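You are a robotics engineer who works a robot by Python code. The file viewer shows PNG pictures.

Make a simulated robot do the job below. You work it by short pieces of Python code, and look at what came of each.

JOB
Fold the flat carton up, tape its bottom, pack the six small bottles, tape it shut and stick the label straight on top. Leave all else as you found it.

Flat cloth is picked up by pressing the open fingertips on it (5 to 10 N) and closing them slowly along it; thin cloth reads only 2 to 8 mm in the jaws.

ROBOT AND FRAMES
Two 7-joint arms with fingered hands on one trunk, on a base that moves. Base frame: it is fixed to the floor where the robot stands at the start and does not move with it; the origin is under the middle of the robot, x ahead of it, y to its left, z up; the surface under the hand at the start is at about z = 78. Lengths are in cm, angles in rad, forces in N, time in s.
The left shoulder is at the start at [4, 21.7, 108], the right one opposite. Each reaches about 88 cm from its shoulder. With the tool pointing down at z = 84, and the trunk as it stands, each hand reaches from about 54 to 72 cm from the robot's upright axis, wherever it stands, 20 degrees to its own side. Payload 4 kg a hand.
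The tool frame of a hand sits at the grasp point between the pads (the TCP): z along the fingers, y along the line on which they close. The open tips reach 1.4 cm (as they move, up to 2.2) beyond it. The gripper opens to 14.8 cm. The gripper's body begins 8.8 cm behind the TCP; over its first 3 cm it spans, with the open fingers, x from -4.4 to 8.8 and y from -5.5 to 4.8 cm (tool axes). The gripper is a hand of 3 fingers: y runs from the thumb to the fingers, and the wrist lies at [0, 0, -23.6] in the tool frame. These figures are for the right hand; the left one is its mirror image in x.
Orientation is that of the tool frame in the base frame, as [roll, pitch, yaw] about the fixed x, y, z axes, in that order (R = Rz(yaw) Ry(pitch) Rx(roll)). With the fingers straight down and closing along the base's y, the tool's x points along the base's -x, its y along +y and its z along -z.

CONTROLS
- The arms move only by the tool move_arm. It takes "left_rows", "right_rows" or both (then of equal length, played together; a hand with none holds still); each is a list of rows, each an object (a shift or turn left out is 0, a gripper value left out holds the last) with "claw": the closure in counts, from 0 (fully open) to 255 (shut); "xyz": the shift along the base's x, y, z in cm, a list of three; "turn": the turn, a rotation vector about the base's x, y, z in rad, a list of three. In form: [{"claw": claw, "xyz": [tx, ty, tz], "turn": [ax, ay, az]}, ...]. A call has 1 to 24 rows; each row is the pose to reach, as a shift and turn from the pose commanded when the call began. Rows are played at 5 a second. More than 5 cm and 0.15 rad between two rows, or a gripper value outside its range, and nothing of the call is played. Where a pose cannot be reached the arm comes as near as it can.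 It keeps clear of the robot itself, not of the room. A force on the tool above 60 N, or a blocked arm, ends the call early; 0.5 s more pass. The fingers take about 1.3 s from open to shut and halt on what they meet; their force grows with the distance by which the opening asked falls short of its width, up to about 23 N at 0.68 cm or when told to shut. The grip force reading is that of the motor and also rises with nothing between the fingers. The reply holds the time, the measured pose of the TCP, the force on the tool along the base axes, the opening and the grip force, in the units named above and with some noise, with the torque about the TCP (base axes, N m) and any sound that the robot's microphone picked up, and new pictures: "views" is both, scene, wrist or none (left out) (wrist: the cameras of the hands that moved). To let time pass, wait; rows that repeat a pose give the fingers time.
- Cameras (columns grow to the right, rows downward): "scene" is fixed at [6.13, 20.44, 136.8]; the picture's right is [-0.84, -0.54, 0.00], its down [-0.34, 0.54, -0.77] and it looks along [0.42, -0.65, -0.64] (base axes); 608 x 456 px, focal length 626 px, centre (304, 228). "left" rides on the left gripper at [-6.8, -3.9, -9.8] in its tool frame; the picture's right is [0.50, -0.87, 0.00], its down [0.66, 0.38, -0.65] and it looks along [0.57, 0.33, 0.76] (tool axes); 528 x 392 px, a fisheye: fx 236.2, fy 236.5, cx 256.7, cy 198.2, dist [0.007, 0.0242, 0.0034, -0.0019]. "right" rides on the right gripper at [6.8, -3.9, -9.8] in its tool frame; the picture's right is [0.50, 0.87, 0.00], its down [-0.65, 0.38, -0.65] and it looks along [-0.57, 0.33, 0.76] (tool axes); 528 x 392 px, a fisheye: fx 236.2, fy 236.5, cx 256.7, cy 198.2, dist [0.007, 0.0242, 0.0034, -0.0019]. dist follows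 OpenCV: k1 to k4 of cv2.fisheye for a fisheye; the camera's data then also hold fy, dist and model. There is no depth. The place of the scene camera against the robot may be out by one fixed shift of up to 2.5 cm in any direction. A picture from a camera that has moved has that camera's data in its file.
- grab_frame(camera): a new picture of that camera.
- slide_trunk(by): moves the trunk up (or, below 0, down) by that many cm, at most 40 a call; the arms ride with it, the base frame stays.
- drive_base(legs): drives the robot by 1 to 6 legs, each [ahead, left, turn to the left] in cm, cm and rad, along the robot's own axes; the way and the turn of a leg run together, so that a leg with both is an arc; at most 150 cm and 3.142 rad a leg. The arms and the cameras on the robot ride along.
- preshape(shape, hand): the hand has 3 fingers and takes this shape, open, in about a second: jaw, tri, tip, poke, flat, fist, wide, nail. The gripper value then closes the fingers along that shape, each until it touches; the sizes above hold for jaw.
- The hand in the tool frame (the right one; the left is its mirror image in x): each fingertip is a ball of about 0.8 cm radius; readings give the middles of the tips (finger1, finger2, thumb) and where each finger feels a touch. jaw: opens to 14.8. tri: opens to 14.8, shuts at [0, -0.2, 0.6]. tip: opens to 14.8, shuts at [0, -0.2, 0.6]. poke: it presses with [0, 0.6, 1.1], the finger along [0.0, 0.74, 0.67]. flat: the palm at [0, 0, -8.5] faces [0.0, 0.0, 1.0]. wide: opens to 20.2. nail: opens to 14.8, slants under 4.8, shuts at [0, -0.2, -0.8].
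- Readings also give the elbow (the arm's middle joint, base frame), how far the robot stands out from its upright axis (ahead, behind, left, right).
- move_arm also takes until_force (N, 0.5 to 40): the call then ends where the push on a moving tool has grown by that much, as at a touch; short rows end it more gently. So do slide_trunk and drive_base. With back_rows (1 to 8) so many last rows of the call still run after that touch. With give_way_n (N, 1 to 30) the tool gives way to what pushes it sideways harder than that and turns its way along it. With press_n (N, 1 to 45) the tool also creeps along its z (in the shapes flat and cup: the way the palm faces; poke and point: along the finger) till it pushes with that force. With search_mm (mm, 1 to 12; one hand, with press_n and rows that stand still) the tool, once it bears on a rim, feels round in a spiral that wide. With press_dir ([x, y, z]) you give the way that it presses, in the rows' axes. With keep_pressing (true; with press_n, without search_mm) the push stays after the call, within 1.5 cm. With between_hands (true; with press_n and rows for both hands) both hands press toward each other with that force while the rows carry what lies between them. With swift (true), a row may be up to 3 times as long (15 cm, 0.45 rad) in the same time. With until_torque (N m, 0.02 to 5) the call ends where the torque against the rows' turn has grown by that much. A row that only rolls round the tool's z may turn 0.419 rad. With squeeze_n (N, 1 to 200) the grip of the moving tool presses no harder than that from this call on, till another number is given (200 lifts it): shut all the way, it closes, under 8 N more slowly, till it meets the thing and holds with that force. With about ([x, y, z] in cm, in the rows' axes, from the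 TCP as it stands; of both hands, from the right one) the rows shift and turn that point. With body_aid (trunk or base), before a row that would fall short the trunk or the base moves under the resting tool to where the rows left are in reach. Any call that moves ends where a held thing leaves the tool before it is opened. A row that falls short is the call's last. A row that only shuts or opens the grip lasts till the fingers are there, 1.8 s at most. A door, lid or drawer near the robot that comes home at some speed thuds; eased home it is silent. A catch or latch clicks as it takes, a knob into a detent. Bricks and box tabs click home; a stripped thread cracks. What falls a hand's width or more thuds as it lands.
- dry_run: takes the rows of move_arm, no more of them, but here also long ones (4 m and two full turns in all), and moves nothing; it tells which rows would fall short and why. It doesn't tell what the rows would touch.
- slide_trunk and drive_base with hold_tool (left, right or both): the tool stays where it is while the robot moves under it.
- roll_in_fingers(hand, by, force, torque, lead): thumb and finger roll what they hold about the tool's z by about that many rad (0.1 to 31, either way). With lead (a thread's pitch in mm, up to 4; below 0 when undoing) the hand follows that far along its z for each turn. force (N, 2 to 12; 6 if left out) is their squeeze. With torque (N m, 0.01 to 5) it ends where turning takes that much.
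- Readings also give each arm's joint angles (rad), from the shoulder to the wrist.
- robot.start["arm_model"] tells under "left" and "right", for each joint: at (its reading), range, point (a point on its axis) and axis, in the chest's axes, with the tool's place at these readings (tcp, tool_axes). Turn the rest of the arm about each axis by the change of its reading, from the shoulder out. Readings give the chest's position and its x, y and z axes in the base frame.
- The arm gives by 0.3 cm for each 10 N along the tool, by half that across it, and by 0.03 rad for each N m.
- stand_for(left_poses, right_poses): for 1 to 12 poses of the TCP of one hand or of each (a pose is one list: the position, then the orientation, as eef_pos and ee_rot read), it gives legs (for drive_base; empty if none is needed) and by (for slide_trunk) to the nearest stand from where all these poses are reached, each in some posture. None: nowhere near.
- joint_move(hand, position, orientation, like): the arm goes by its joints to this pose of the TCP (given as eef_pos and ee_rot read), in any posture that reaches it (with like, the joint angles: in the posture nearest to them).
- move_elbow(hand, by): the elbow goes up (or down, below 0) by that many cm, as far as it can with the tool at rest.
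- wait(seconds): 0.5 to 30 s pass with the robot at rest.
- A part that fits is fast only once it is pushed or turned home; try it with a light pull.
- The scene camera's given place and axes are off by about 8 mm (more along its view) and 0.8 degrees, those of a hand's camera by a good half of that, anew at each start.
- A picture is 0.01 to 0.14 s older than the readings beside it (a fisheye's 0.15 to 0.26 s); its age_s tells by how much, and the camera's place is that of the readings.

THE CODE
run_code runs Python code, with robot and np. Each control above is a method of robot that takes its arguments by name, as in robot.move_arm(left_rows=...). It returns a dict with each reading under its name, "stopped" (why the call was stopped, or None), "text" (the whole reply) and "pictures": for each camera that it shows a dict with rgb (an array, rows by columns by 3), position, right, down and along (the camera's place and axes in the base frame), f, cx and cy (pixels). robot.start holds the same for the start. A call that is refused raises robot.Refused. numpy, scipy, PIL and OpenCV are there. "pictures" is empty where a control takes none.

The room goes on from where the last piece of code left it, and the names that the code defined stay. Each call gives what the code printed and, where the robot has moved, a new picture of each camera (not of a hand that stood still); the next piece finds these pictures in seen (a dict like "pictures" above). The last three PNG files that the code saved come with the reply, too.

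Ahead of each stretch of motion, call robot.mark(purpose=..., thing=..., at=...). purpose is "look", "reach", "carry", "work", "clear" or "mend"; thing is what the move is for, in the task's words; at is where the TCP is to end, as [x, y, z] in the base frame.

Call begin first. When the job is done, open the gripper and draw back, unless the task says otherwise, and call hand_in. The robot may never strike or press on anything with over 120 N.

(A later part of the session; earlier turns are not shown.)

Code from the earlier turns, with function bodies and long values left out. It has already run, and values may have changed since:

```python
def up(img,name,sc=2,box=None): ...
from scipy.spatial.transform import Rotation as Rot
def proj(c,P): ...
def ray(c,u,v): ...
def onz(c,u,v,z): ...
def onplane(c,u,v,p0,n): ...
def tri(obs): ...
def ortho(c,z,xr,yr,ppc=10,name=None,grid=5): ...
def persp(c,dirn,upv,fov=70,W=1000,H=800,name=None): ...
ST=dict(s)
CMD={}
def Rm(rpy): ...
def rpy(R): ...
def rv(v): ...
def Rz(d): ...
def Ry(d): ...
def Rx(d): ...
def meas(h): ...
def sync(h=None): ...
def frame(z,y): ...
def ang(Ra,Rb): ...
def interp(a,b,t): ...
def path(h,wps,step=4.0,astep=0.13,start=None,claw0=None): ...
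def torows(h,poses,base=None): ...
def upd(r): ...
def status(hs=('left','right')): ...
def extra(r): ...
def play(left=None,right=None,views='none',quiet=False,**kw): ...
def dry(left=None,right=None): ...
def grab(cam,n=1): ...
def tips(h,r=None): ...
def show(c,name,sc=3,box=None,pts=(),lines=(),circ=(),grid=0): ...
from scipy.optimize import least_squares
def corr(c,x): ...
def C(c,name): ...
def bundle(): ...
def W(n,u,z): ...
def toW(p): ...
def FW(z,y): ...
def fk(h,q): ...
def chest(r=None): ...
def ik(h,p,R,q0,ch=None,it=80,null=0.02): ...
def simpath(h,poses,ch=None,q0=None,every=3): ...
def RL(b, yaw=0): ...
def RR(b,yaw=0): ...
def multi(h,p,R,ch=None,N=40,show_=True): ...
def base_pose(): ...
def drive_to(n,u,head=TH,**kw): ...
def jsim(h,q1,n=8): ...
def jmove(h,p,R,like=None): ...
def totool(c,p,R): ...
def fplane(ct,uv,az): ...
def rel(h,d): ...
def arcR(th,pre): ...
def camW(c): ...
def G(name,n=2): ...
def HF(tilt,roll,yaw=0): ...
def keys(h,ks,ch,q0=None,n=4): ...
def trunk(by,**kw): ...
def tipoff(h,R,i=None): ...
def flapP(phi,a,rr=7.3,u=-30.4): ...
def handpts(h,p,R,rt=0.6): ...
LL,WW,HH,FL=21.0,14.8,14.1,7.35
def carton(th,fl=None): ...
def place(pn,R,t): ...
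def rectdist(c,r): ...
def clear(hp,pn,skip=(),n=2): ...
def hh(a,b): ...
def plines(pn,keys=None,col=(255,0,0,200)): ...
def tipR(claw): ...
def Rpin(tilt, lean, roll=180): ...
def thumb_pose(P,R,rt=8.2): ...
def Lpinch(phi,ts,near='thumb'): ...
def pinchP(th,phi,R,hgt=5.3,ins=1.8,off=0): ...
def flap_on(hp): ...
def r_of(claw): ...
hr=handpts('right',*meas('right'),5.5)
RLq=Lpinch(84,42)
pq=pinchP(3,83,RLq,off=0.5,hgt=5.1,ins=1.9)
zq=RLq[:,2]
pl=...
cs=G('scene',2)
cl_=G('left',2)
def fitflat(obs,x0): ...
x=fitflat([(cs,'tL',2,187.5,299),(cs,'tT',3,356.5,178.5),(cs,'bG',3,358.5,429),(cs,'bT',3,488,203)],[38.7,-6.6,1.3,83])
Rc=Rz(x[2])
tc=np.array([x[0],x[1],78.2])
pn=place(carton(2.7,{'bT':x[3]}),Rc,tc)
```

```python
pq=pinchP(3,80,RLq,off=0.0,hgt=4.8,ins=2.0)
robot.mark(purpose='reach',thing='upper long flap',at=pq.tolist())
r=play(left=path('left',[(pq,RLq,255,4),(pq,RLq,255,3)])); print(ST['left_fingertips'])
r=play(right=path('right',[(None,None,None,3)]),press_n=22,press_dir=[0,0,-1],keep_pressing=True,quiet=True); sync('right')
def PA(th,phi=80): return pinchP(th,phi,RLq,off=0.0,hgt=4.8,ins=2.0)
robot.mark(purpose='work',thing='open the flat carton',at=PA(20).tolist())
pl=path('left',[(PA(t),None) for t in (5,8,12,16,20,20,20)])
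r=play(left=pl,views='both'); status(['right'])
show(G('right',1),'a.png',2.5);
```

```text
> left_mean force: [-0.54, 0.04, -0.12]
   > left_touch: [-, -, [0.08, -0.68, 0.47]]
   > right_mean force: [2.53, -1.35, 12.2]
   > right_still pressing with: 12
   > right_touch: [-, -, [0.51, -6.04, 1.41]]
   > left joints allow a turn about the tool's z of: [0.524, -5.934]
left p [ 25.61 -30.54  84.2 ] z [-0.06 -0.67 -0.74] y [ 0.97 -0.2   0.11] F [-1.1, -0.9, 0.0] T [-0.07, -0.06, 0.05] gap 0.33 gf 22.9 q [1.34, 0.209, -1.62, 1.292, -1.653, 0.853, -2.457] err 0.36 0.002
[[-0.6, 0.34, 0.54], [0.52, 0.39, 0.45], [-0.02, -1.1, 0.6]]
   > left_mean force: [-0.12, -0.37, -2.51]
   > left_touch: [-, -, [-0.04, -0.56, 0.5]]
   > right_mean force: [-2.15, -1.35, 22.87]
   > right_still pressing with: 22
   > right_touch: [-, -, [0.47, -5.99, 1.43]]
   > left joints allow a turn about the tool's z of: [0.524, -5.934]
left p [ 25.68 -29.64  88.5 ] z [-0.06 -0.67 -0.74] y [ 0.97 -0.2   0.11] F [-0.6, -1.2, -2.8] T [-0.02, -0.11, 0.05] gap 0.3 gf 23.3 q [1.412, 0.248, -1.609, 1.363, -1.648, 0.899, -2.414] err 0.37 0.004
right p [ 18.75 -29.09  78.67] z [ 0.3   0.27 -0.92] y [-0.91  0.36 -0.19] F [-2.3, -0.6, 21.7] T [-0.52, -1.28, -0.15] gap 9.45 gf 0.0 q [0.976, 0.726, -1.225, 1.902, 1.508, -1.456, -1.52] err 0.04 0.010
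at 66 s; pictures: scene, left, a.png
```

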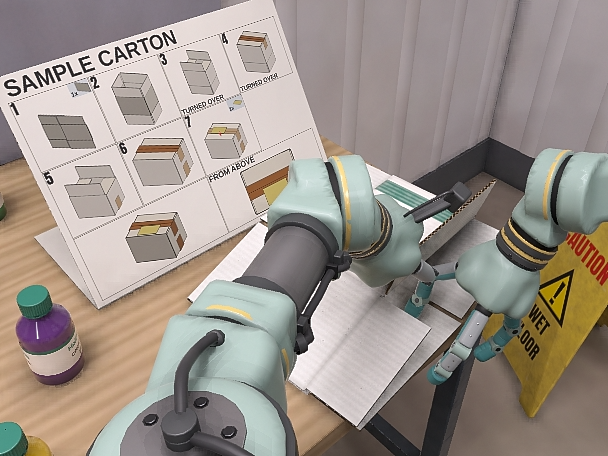

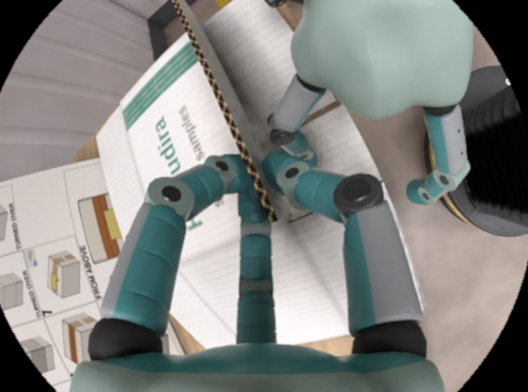

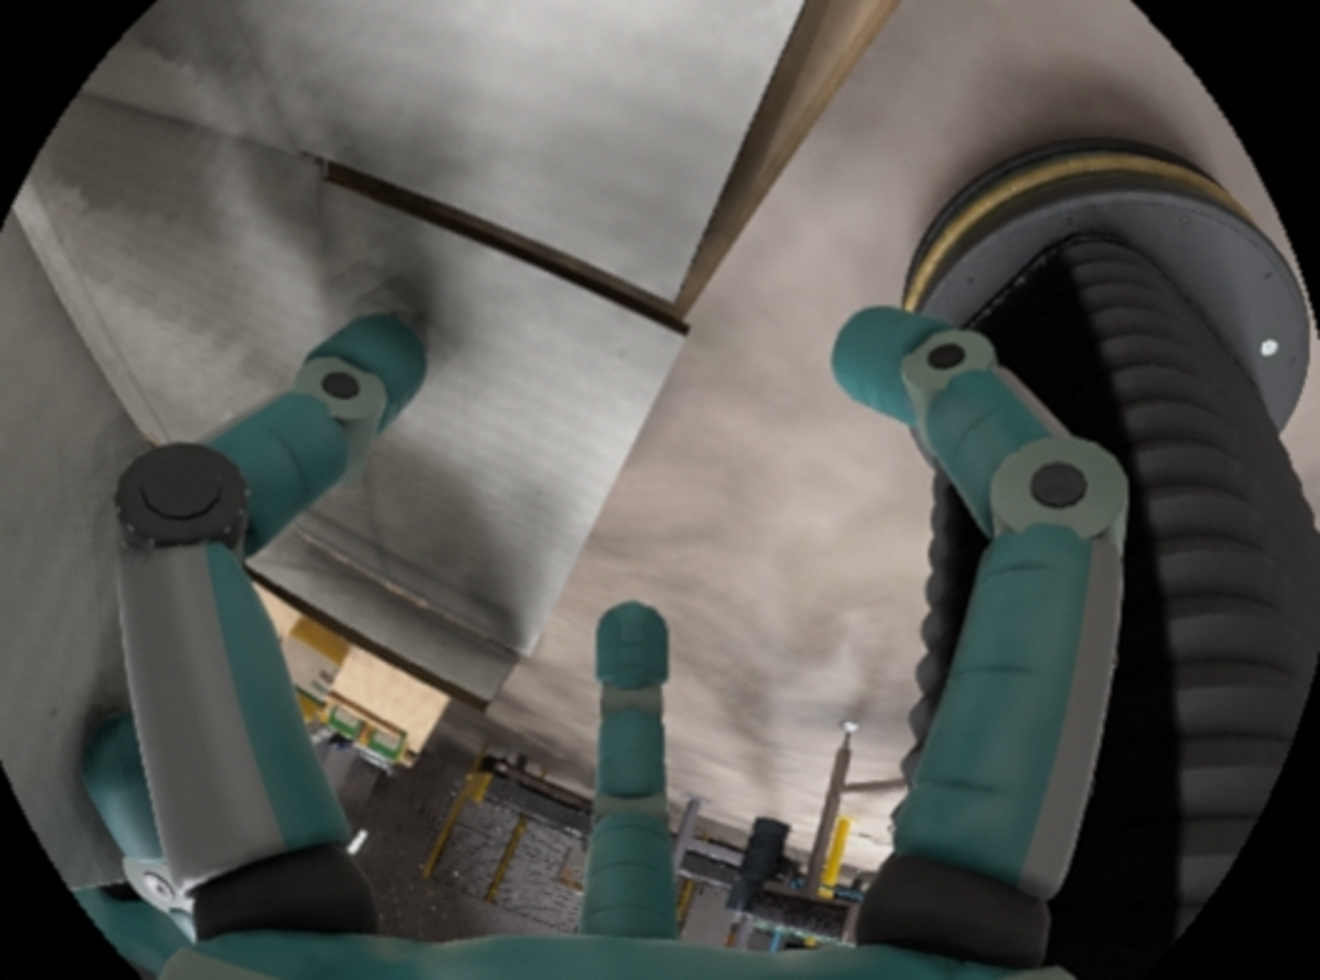

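```python
sync('right'); T0=toW(tips('right')[2]); R0_=CMD['right'][1]; tl=np.array(ST['right_fingertips'][2]); print(T0)
Rp2=Rpin(35,-6,170); ths=[26,33,40,48,56,64,72,80,88,95,102,102,102]; pr=[]; pl=[]
for i,t in enumerate(ths):
    k=min(1,(i+1)/7); R=interp((np.zeros(3),R0_),(np.zeros(3),Rp2),k)[1]
    pr.append((W(*(T0+np.array([-0.3,0.3,0.2])*k))-R@tl,R,90)); pl.append((PA(t,80-4*k),RLq,255))
    hp=handpts('right',pr[-1][0],R,5.5); print(t,clear(hp,place(carton(t,{'bT':78}),Rc,tc),('bG','G'),1),hh(hp,handpts('left',pl[-1][0],RLq)))
robot.mark(purpose='work',thing='open the flat carton',at=pl[-1][0].tolist())
r=play(left=pl,right=pr,views='both')
print(toW(r['left_mean force']),toW(r['right_mean force']))
```

```text
[ 30.34 -24.72  79.18]
26 [(2.5, 'th0', 'T')] (4.4, 'th0', 'th2')
33 [(2.7, 'th2', 'bR')] (5.7, 'body', 'th1')
40 [(2.6, 'cam', 'bR')] (6.9, 'body', 'th1')
48 [(2.3, 'cam', 'bR')] (8.3, 'body', 'th1')
56 [(2.2, 'cam', 'bR')] (9.6, 'body', 'th0')
64 [(2.4, 'cam', 'bR')] (11.0, 'body', 'th0')
72 [(2.7, 'cam', 'bR')] (12.2, 'body', 'th0')
80 [(2.5, 'cam', 'bR')] (13.4, 'body', 'th0')
88 [(2.6, 'th2', 'bR')] (14.8, 'body', 'th0')
95 [(2.5, 'th0', 'bR')] (15.9, 'body', 'th1')
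102 [(1.7, 'th0', 'bR')] (17.1, 'body', 'th1')
102 [(1.7, 'th0', 'bR')] (17.1, 'body', 'th1')
102 [(1.7, 'th0', 'bR')] (17.1, 'body', 'th1')
   > left_mean force: [-0.49, -3.48, -6.16]
   > left_touch: [-, -, [0.01, -0.65, 0.51]]
   > right_mean force: [0.94, 0.16, 13.96]
   > right_touch: [-, -, [0.0, -5.43, 1.03]]
   > left joints allow a turn about the tool's z of: [0.349, -5.76]
   > right joints allow a turn about the tool's z of: [3.316, -2.618]
left p [ 28.35 -12.72  97.87] z [-0.06 -0.67 -0.74] y [ 0.97 -0.2   0.11] F [0.2, -3.5, -7.2] T [-0.01, -0.14, 0.07] gap 0.3 gf 22.5 q [1.552, 0.674, -1.529, 1.634, -1.504, 1.119, -2.628] err 0.20 0.003
right p [ 19.21 -28.85  76.25] z [ 0.52 -0.21 -0.83] y [-0.76  0.31 -0.56] F [0.3, 1.6, 14.2] T [-0.27, -0.68, 0.04] gap 9.56 gf 0.0 q [0.948, 0.531, -1.457, 2.035, 1.058, -2.0, -0.89] err 0.39 0.028
[ 0.31 -3.5  -6.16] [ 0.88  0.37 13.96]
at 69 s; pictures: scene, right, left
```

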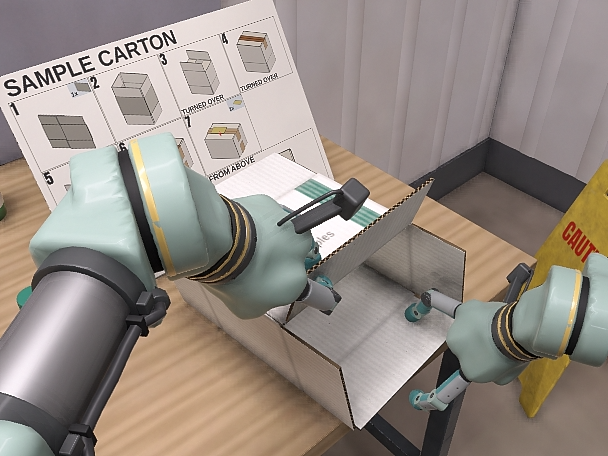

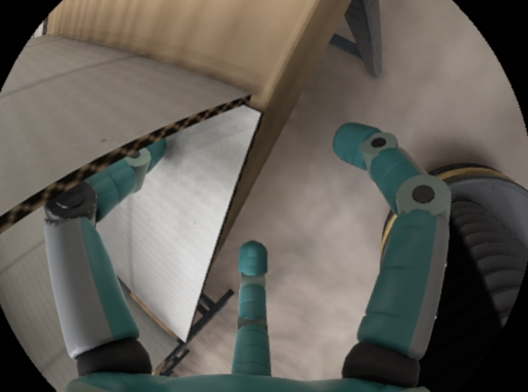

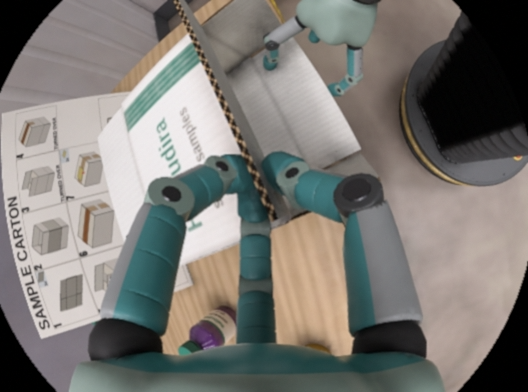

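```python
def tang(th,F): t=np.radians(th); F=toW(F); return -(F[1]*np.sin(t)+F[2]*np.cos(t))
dz=W(0,0,-0.25)
robot.mark(purpose='work',thing='overbend the carton so that it stays square',at=PA(90,76).tolist())
r=play(left=path('left',[(PA(t,76)+dz,None) for t in (108,115,115,115)]),quiet=True); print(toW(r['left_mean force']),tang(115,r['left_mean force']))
r=play(left=path('left',[(PA(t,76)+dz,None) for t in (107,98,90,90,90,90)]),views='scene'); print(toW(r['left_mean force']),tang(90,r['left_mean force']))
```

```text
[-0.15 -4.56 -5.67] 1.7366672511882197
   > left_mean force: [-0.52, -0.92, -1.53]
   > left_touch: [-, -, [-0.03, -0.6, 0.47]]
   > right_mean force: [1.76, 0.47, 15.01]
   > right_touch: [-, -, [-0.04, -5.22, 0.99]]
   > left joints allow a turn about the tool's z of: [0.349, -6.283]
left p [ 27.82 -15.84  98.07] z [-0.06 -0.67 -0.74] y [ 0.97 -0.2   0.11] F [-0.3, -1.1, -0.8] T [-0.03, -0.11, 0.06] gap 0.3 gf 23.3 q [1.552, 0.602, -1.525, 1.613, -1.536, 1.101, -2.56] err 0.34 0.003
[-0.3  -1.01 -1.53] 1.0133950078612262
at 72 s; pictures: scene, left
```

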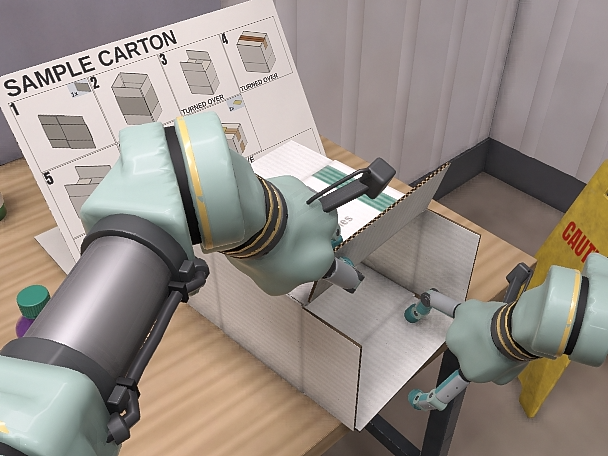

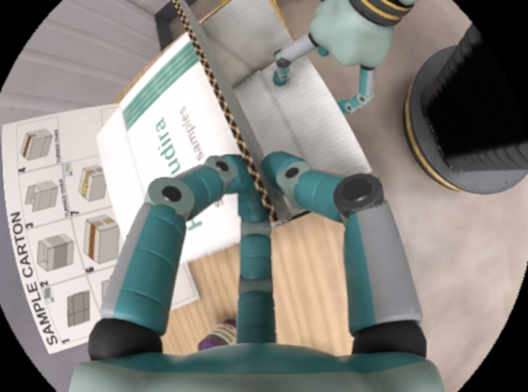

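```python
tl=np.array([0,-5.55,0.6]); Tn=toW(tips('right')[2]); Tc=toW(CMD['right'][0]+CMD['right'][1]@tl); print(Tn,Tc)
Rp3=Rpin(35,8,170)
def TP(P,R): return W(*P)-R@tl
Rn=CMD['right'][1]
pr=path('right',[(TP([Tn[0]-0.3,Tn[1],81.0],Rn),Rn,None,2),(TP([29.6,-13,81.0],Rp3),Rp3),(TP([29.6,-12,79.6],Rp3),Rp3)])
for q in pr: hp=handpts('right',q[0],q[1],5.5); print(clear(hp,place(carton(90,{'bT':78}),Rc,tc),(),2),hh(hp,handpts('left',*CMD['left'])))
for t in (105,120,135,150,160):
    hl=handpts('left',PA(t,76),RLq); pn=place(carton(t,{'bT':76}),Rc,tc)
    print(t,clear(hp,pn,('bG','G'),2),hh(hp,hl),clear(hl,pn,('bT',)),'bottle',min(np.hypot(c_[0]-40.6,c_[1]-19.6)-rr-2.8 for c_,rr,nm in hl if c_[2]-rr<90), 'tL corner',pn['tT'][2])
dry(right=pr,left=path('left',[(PA(t,76),None) for t in (100,110,120,130,140,148)]));
```

```text
[ 30.08 -24.39  78.92] [ 30.05 -24.42  79.37]
[(0.9, 'th2', 'bG'), (2.4, 'th2', 'G')] (15.0, 'body', 'th0')
[(1.2, 'fb2', 'bG'), (2.7, 'th2', 'bR')] (14.9, 'body', 'th0')
[(0.9, 'fb2', 'bG'), (2.7, 'cam', 'bR')] (13.6, 'body', 'th1')
[(0.6, 'fb2', 'bG'), (2.9, 'th2', 'G')] (12.3, 'body', 'th0')
[(0.2, 'fb2', 'bG'), (1.5, 'fb2', 'bL')] (11.1, 'body', 'th0')
[(0.6, 'fb2', 'bG'), (0.7, 'fb2', 'bL')] (10.1, 'body', 'th0')
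[(0.3, 'th2', 'bG'), (1.8, 'th2', 'G')] (10.2, 'body', 'th0')
Traceback (most recent call last):
  File "code48", line 10, in <module>
    print(t,clear(hp,pn,('bG','G'),2),hh(hp,hl),clear(hl,pn,('bT',)),'bottle',min(np.hypot(c_[0]-40.6,c_[1]-19.6)-rr-2.8 for c_,rr,nm in hl if c_[2]-rr<90), 'tL corner',pn['tT'][2])
                                                                              ~~~^^^^^^^^^^^^^^^^^^^^^^^^^^^^^^^^^^^^^^^^^^^^^^^^^^^^^^^^^^^^^^^^^^^^^^^^^^
ValueError: min() iterable argument is empty
at 72 s; pictures: none, as the robot has not moved
```

```python
Rp3=Rpin(35,0,170)
pr=path('right',[(TP([Tn[0]-0.5,Tn[1],81.0],Rn),Rn,None,2),(TP([29.0,-13,81.0],Rp3),Rp3),(TP([29.0,-12.2,80.4],Rp3),Rp3)])
for t in (120,135,150):
    hl=handpts('left',PA(t,76),RLq); pn=place(carton(t,{'bT':76}),Rc,tc); hp=handpts('right',TP([29.2,-12.2,79.1],Rp3),Rp3,5.5)
    print(t,clear(hp,pn,('bG','G'),2),hh(hp,hl),clear(hl,pn,('bT',)),'lowest',min(c_[2]-rr for c_,rr,nm in hl),'tT corner',pn['tT'][2])
robot.mark(purpose='work',thing='overbend the carton so that it stays square',at=PA(145,76).tolist())
r=play(left=path('left',[(PA(90,76)+W(0,0,-0.6),None,None,2)]),quiet=True); status(['left'])
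r=play(right=pr,views='both'); sync('right'); print(toW(tips('right'))); status(['left'])
```

```text
120 [(2.6, 'fb2', 'bL'), (4.2, 'cam', 'bR')] (12.8, 'body', 'th0') [(3.3, 'fa2', 'T'), (3.6, 'fa2', 'L')] lowest 94.41016822371192 tT corner [52.78  1.41 91.02]
135 [(2.6, 'fb1', 'bL'), (2.8, 'cam', 'bR')] (13.5, 'body', 'th2') [(3.3, 'fa2', 'T'), (3.6, 'fa2', 'L')] lowest 92.05817260926314 tT corner [52.6   4.47 88.67]
150 [(2.5, 'fb1', 'bL'), (2.6, 'th0', 'bR')] (14.3, 'body', 'th2') [(3.3, 'fa2', 'T'), (3.6, 'fa2', 'L')] lowest 88.99299224770222 tT corner [52.46  6.81 85.6 ]
left p [ 27.74 -15.74  97.97] z [-0.06 -0.67 -0.74] y [ 0.97 -0.2   0.11] F [-0.7, -0.9, 3.3] T [-0.1, -0.12, 0.1] gap 0.3 gf 22.6 q [1.55, 0.604, -1.524, 1.614, -1.536, 1.098, -2.562] err 0.52 0.006
   > left_touch: [-, -, [-0.16, -0.61, 0.46]]
   > right_touch: [-, -, [-0.14, -5.81, 1.07]]
   > right joints allow a turn about the tool's z of: [2.269, -2.793]
right p [ 20.98 -16.29  76.86] z [ 0.53 -0.13 -0.84] y [-0.75  0.38 -0.54] F [-3.2, -3.2, 10.1] T [-0.17, -0.61, -0.25] gap 9.65 gf 0.1 q [0.956, 0.237, -1.461, 1.902, 1.117, -2.103, -0.712] err 0.90 0.038
[[ 21.31 -15.32  74.33]
 [ 22.94  -5.86  75.33]
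 [ 29.33 -12.26  79.71]]
left p [ 28.05 -15.71  97.66] z [-0.06 -0.67 -0.74] y [ 0.97 -0.2   0.11] F [1.9, 1.4, -3.0] T [0.07, -0.16, 0.02] gap 0.34 gf 22.9 q [1.548, 0.602, -1.529, 1.611, -1.539, 1.101, -2.567] err 0.24 0.005
at 74 s; pictures: scene, right, left
```

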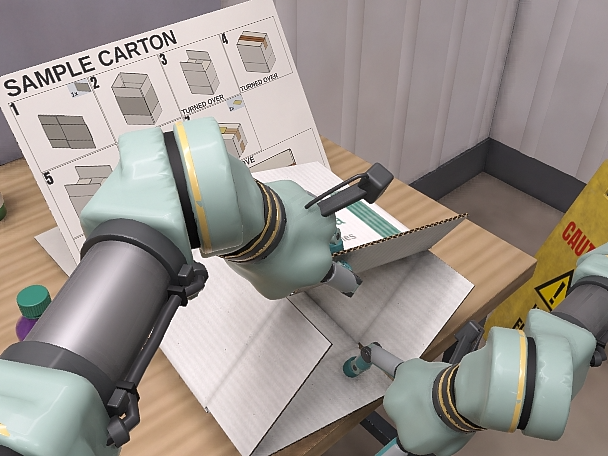

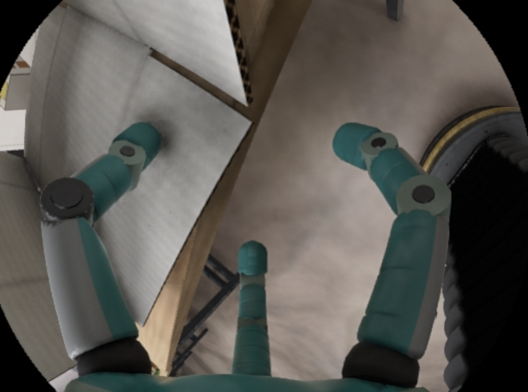

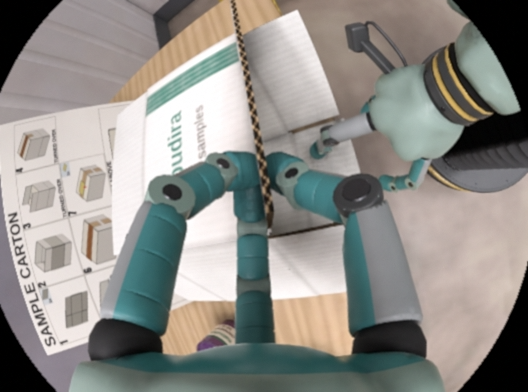

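```python
cs=G('scene',2); cl_=G('left',2); cr_=G('right',2)
show(cs,'a.png',3.6,(130,140,520,456),grid=20)
show(cl_,'b.png',3,grid=20); show(cr_,'c.png',3,grid=20);
```

```text
at 74 s; pictures: a.png, b.png, c.png
```

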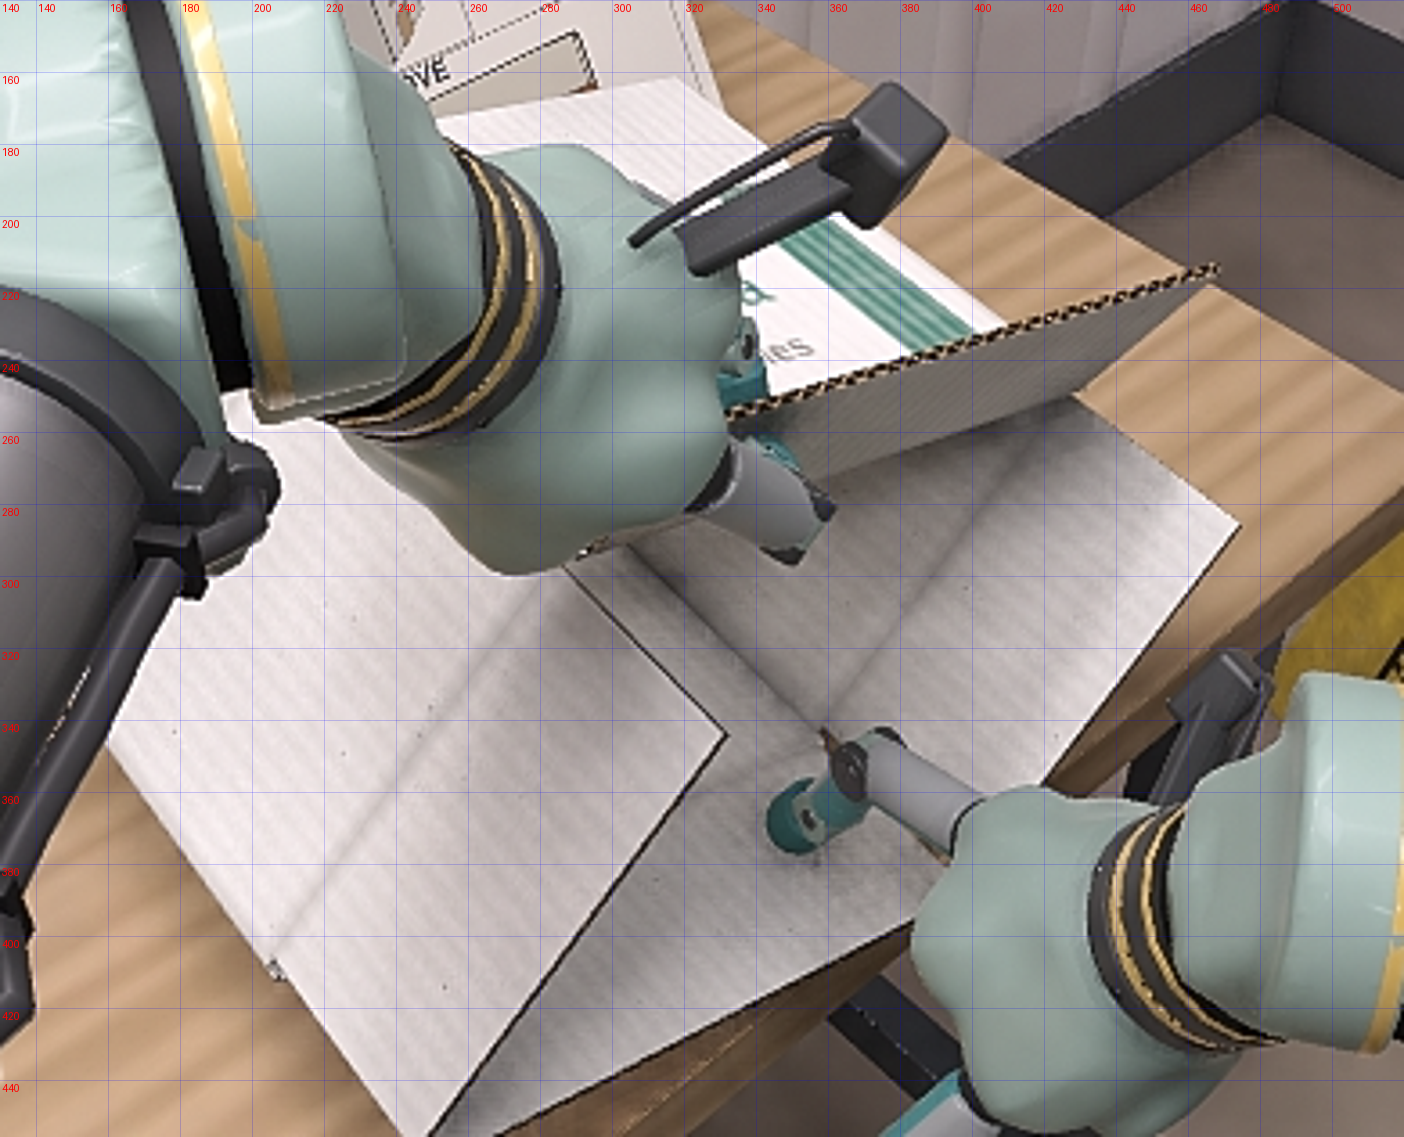

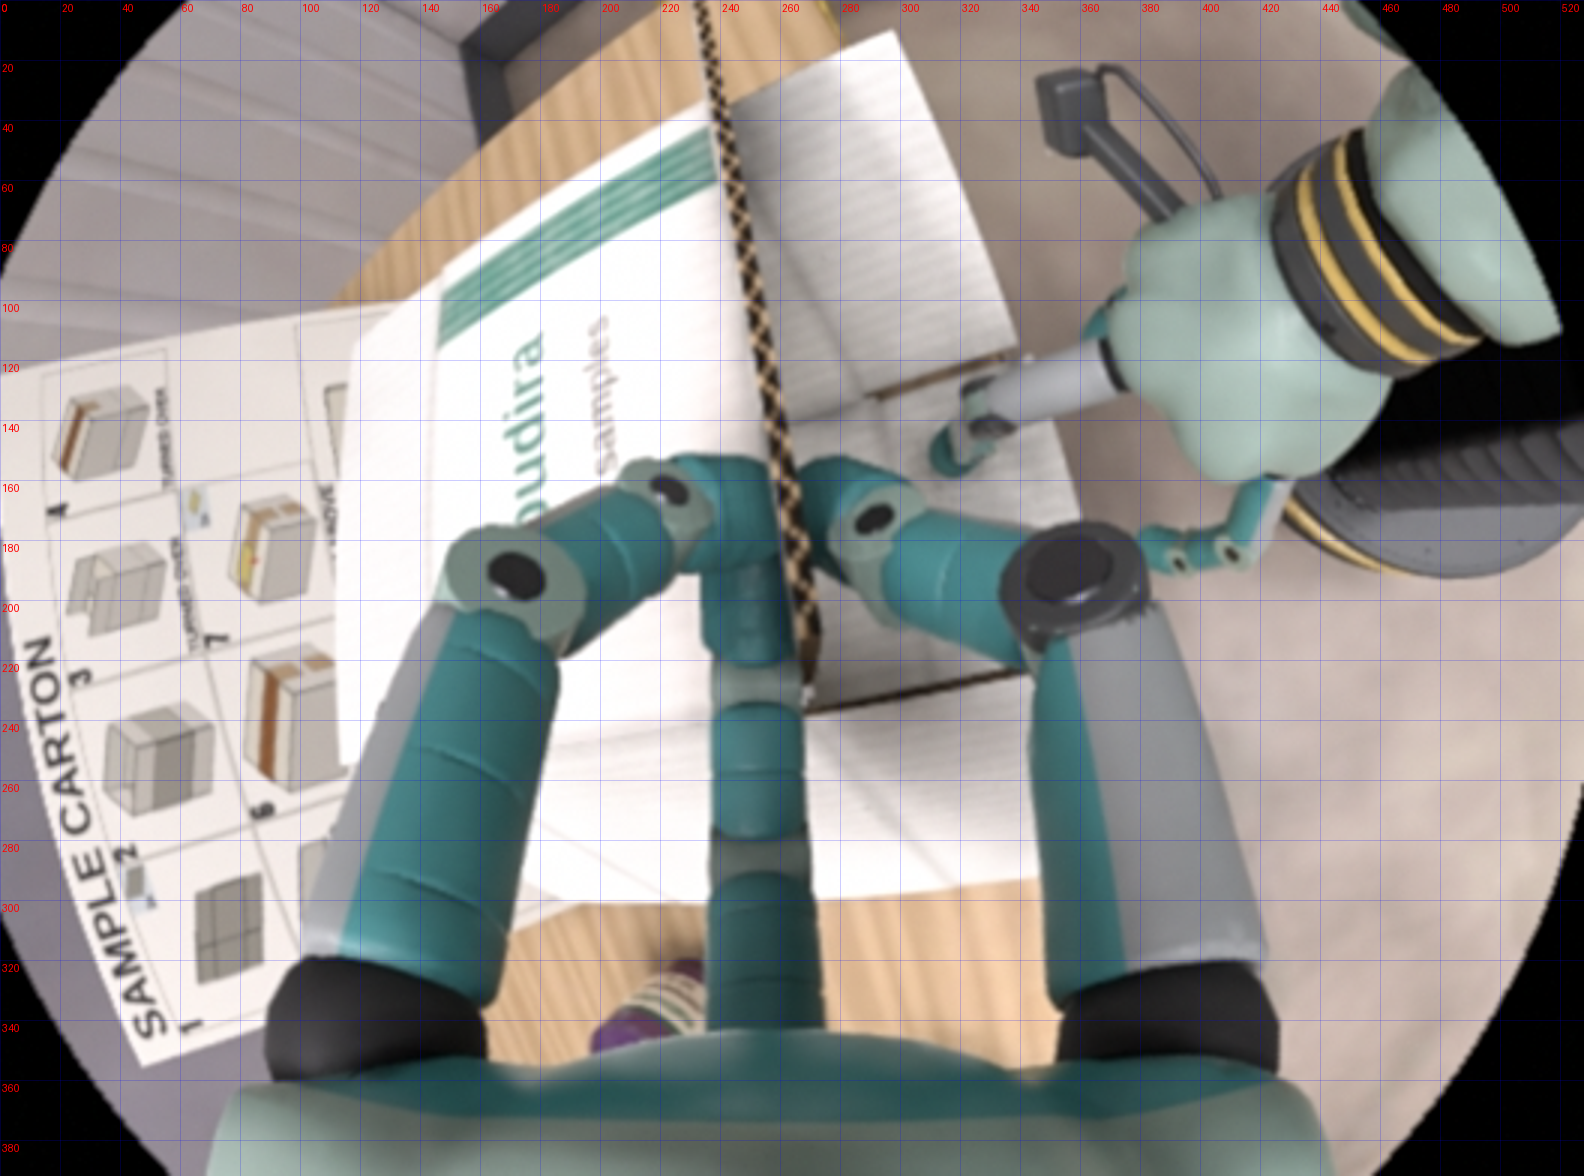

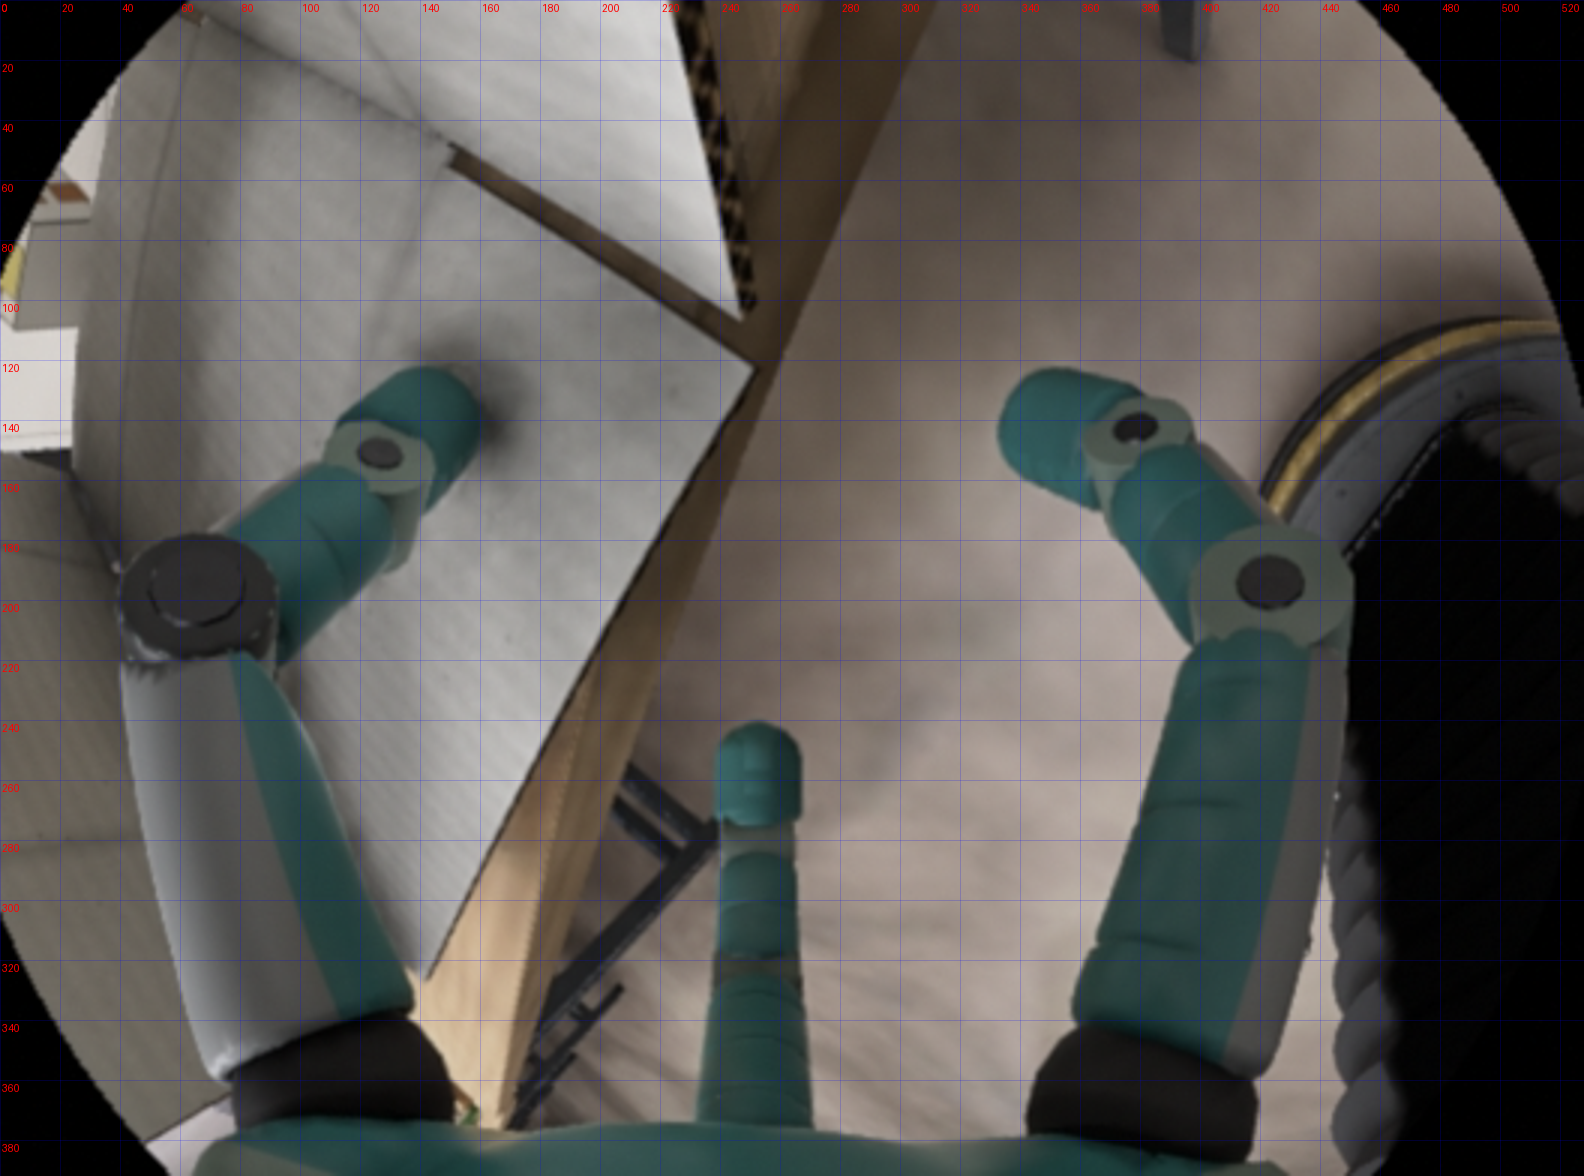

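```python
def fitfull(obs,x0,fl=(),fixed={},prior=None):
    def mk(x): return place(carton(x[6],{**fixed,**dict(zip(fl,x[7:]))}),Rot.from_euler('xyz',x[3:6],degrees=True).as_matrix(),x[:3])
    def res(x):
        pn=mk(x); o=[proj(c,pn[k][i])-[u,v] for c,k,i,u,v in obs]
        if prior: o.append(np.atleast_1d(prior(x,pn)))
        return np.concatenate(o)
    o=least_squares(res,np.array(x0,float),loss='soft_l1',f_scale=2); print(o.x,'res',o.fun.round(1)); return o.x,mk(o.x)
obs=[(cs,'bT',3,468.3,214.4),(cs,'bR',2,474.7,285.6),(cs,'bL',3,331.9,344.2),(cs,'G',0,206.9,410),(cs,'tT',3,317.5,161.4),(cs,'G',1,358.6,342.8),(cs,'T',0,428.6,249.2),
(cr_,'bG',2,252,122),(cr_,'bG',3,142,327),(cr_,'G',1,150,52),(cr_,'bR',3,249,104),(cl_,'bR',2,298,10),(cl_,'G',1,288,133),(cl_,'tT',3,117,114),(cl_,'tT',2,113,255)]
x,pn=fitfull(obs,[39,5,82,10,0,3,50,76,0],('bT','bG'))
for k in ('G','T','bG','tG','tL'): print(k,pn[k].round(1).tolist())
print(toW(tips('left')).mean(0),pn['bT'].round(1).tolist())
show(cs,'a.png',3.6,(130,140,520,456),lines=plines(pn));
```

```text
[41.72  3.34 83.28 13.4  -1.69 -7.2  58.99 65.54  0.37] res [ 1.7 -0.9  1.6 -0.7  2.1 -1.2 -2.5  0.9 -0.3 -0.6 -1.9  3.3  3.  -1.9 -0.1 -2.  -1.4 -2.9  0.5 -3.9 -0.4  3.2  1.7  0.5  3.9  3.1  0.8  2.3  0.9
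  2.1]
G [[34.7, 4.2, 83.1], [32.3, -16.1, 78.2], [46.3, -17.8, 78.6], [48.7, 2.5, 83.5]]
T [[30.7, -26.3, 88.8], [33.1, -6.0, 93.6], [47.1, -7.8, 94.1], [44.7, -28.1, 89.2]]
bG [[34.7, 4.0, 83.0], [32.3, -15.8, 78.3], [25.1, -14.9, 78.0], [27.4, 4.9, 82.7]]
tG [[48.7, 2.2, 83.4], [46.3, -17.6, 78.7], [53.6, -18.5, 78.9], [56.0, 1.3, 83.6]]
tL [[46.8, -7.6, 93.9], [48.4, 2.3, 83.7], [55.7, 1.4, 83.9], [54.1, -8.5, 94.1]]
[30.86 -9.38 97.36] [[30.7, -26.0, 88.8], [33.1, -6.3, 93.6], [29.7, -7.4, 100.0], [27.3, -27.2, 95.3]]
at 74 s; pictures: a.png
```

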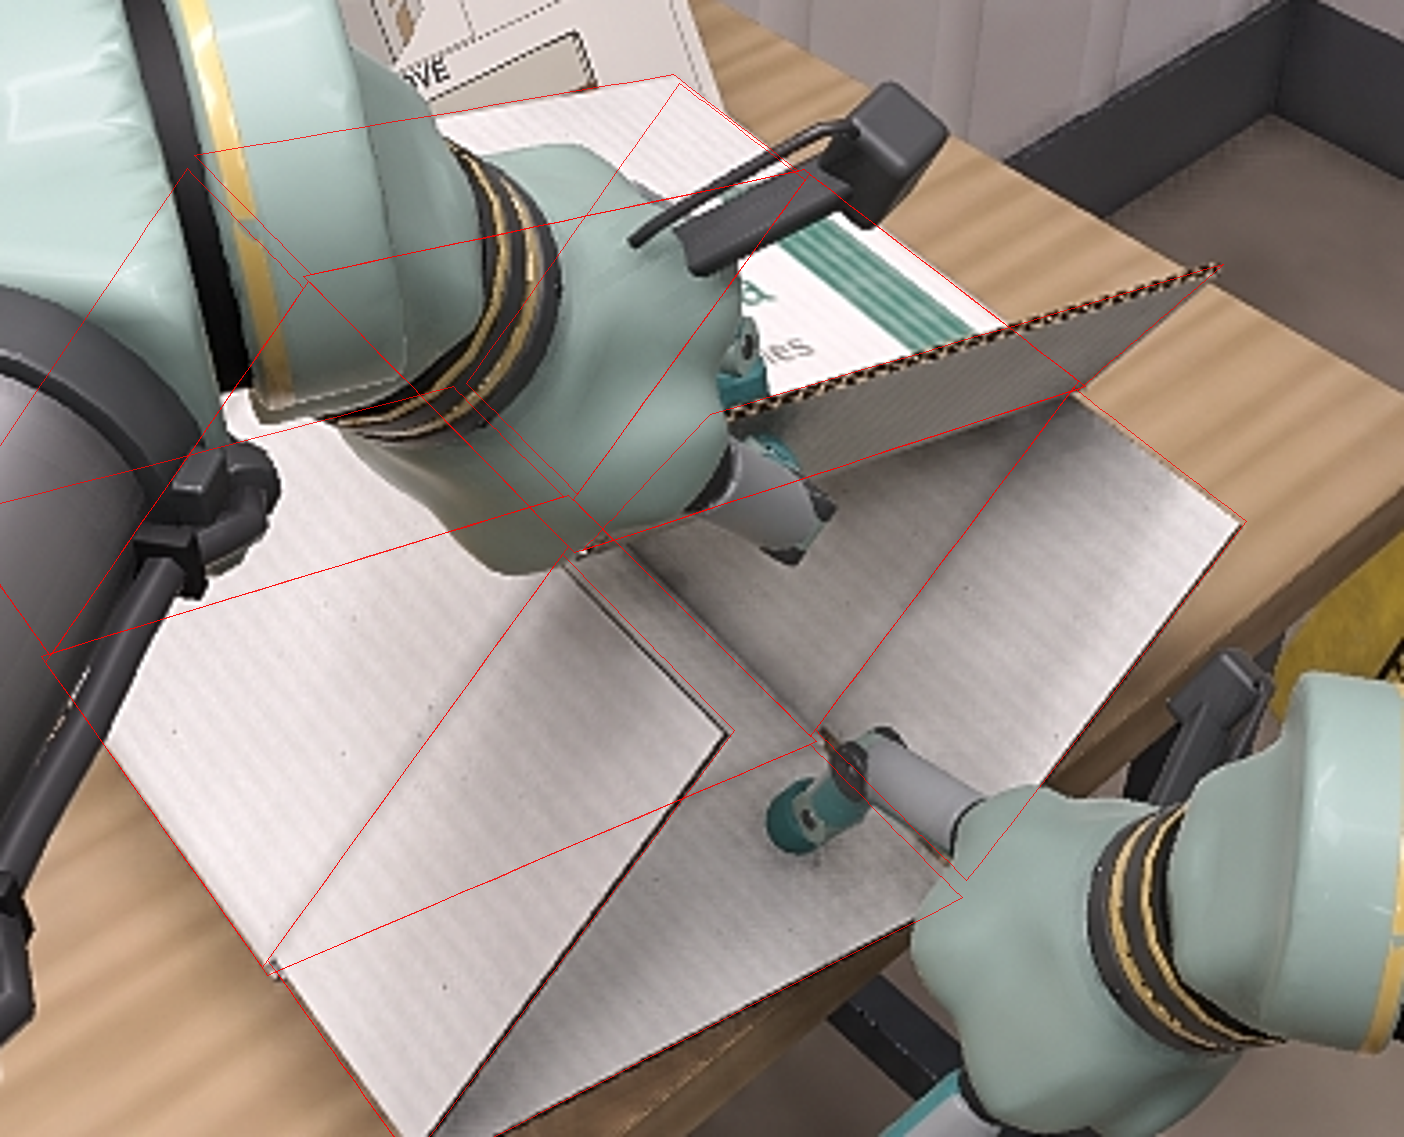

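```python
def syncF(h,F=None):
    p,R=meas(h); F=np.array(ST[h+'_ft_force'] if F is None else F,float); T=np.array(ST[h+'_ft_torque']); z=R[:,2]
    d=0.015*F+0.015*(F@z)*z; CMD[h]=(p-d,rv(-0.03*T)@R)
syncF('right')
Rcar=Rot.from_euler('xyz',x[3:6],degrees=True).as_matrix()
thc=Rcar.T@(toW(tips('right')[2])-x[:3]); pic=toW(tips('left')).mean(0)
r_=pn['bT']; e=(r_[0]-r_[1]); e/=np.linalg.norm(e); d=(r_[2]-r_[1])/FL
print('thumb in carton',thc,'pinch ins,hgt',(pic-r_[1])@e,(pic-r_[1])@d)
Rc=Rz(0); tc=np.array([39.0,-6.0,78.2])
Tt=Rc@thc+tc; Tt[2]=79.15-0.25; print(Tt)
Rp4=Rpin(33,0,170)
pr=path('right',[(TP(Tt,Rp4),Rp4,None,7)])
def PA(th,phi=80): return pinchP(th,phi,RLq,off=0.0,hgt=4.8,ins=2.3)
pl=path('left',[(PA(57,72),None,None,7)])
robot.mark(purpose='mend',thing='bring the carton back and let it rest',at=pl[-1][0].tolist())
r=play(left=pl+[pl[-1]]*2,right=pr,views='both'); print(toW(r['left_mean force']),toW(r['right_mean force']),toW(tips('right')[2]))
```

```text
thumb in carton [-10.44 -17.32   0.78] pinch ins,hgt 2.384211797447875 4.818624948762807
[ 28.56 -23.32  78.9 ]
   > left_mean force: [-0.12, 0.08, -0.83]
   > left_touch: [-, -, [-0.15, -0.61, 0.53]]
   > right_mean force: [0.47, 0.94, 6.25]
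   > right_touch: [-, -, [-0.02, -5.12, 1.1]]
   > left joints allow a turn about the tool's z of: [0.524, -5.411]
   > right joints allow a turn about the tool's z of: [3.316, -2.793]
left p [ 25.96 -22.98  95.67] z [-0.06 -0.67 -0.74] y [ 0.97 -0.2   0.11] F [0.3, -0.6, -1.2] T [-0.15, -0.03, 0.03] gap 0.35 gf 22.9 q [1.538, 0.44, -1.571, 1.573, -1.599, 0.997, -2.402] err 0.33 0.004
right p [ 17.65 -27.    76.6 ] z [ 0.54 -0.12 -0.83] y [-0.76  0.35 -0.54] F [0.2, 0.5, 5.5] T [-0.15, -0.19, 0.05] gap 9.51 gf 0.0 q [0.937, 0.56, -1.457, 2.119, 1.04, -1.946, -0.855] err 0.42 0.009
[-0.13  0.05 -0.83] [0.25 1.02 6.25] [ 28.06 -23.22  79.06]
at 77 s; pictures: scene, right, left
```

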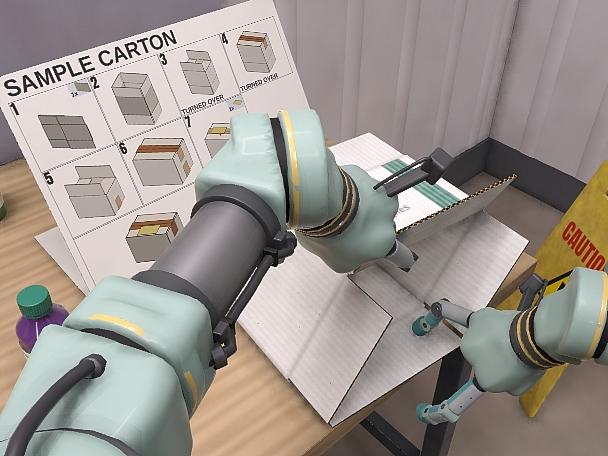

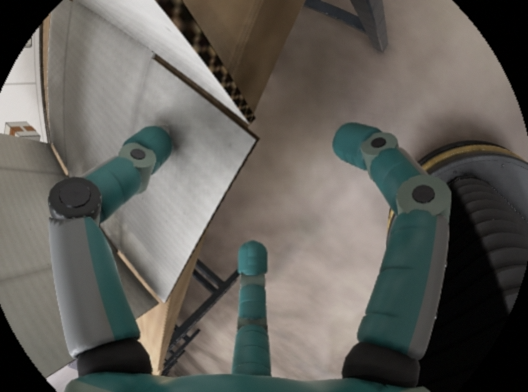

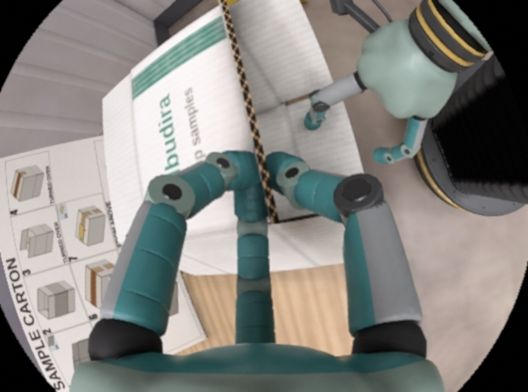

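```python
robot.mark(purpose='reach',thing='left part of the lower long flap',at=TP([29.5,-14,79.3],Rp4).tolist())
r=play(right=path('right',[(TP([28.6,-22.8,81.3],Rp4),Rp4,None,2)]),views='both'); sync('right')
cs=G('scene',1); cl_=G('left',1); cr_=G('right',1)
show(cs,'a.png',4,(220,110,560,440),grid=20)
```

```text
> left_touch: [-, -, [-0.24, -0.62, 0.5]]
   > right joints allow a turn about the tool's z of: [3.491, -2.793]
right p [ 17.54 -26.5   78.71] z [ 0.53 -0.12 -0.84] y [-0.77  0.36 -0.53] F [0.3, -0.8, 1.2] T [-0.03, -0.03, 0.02] gap 9.5 gf 0.1 q [0.963, 0.546, -1.424, 2.147, 1.134, -2.025, -0.819] err 0.65 0.005
at 77 s; pictures: scene, right, a.png
```

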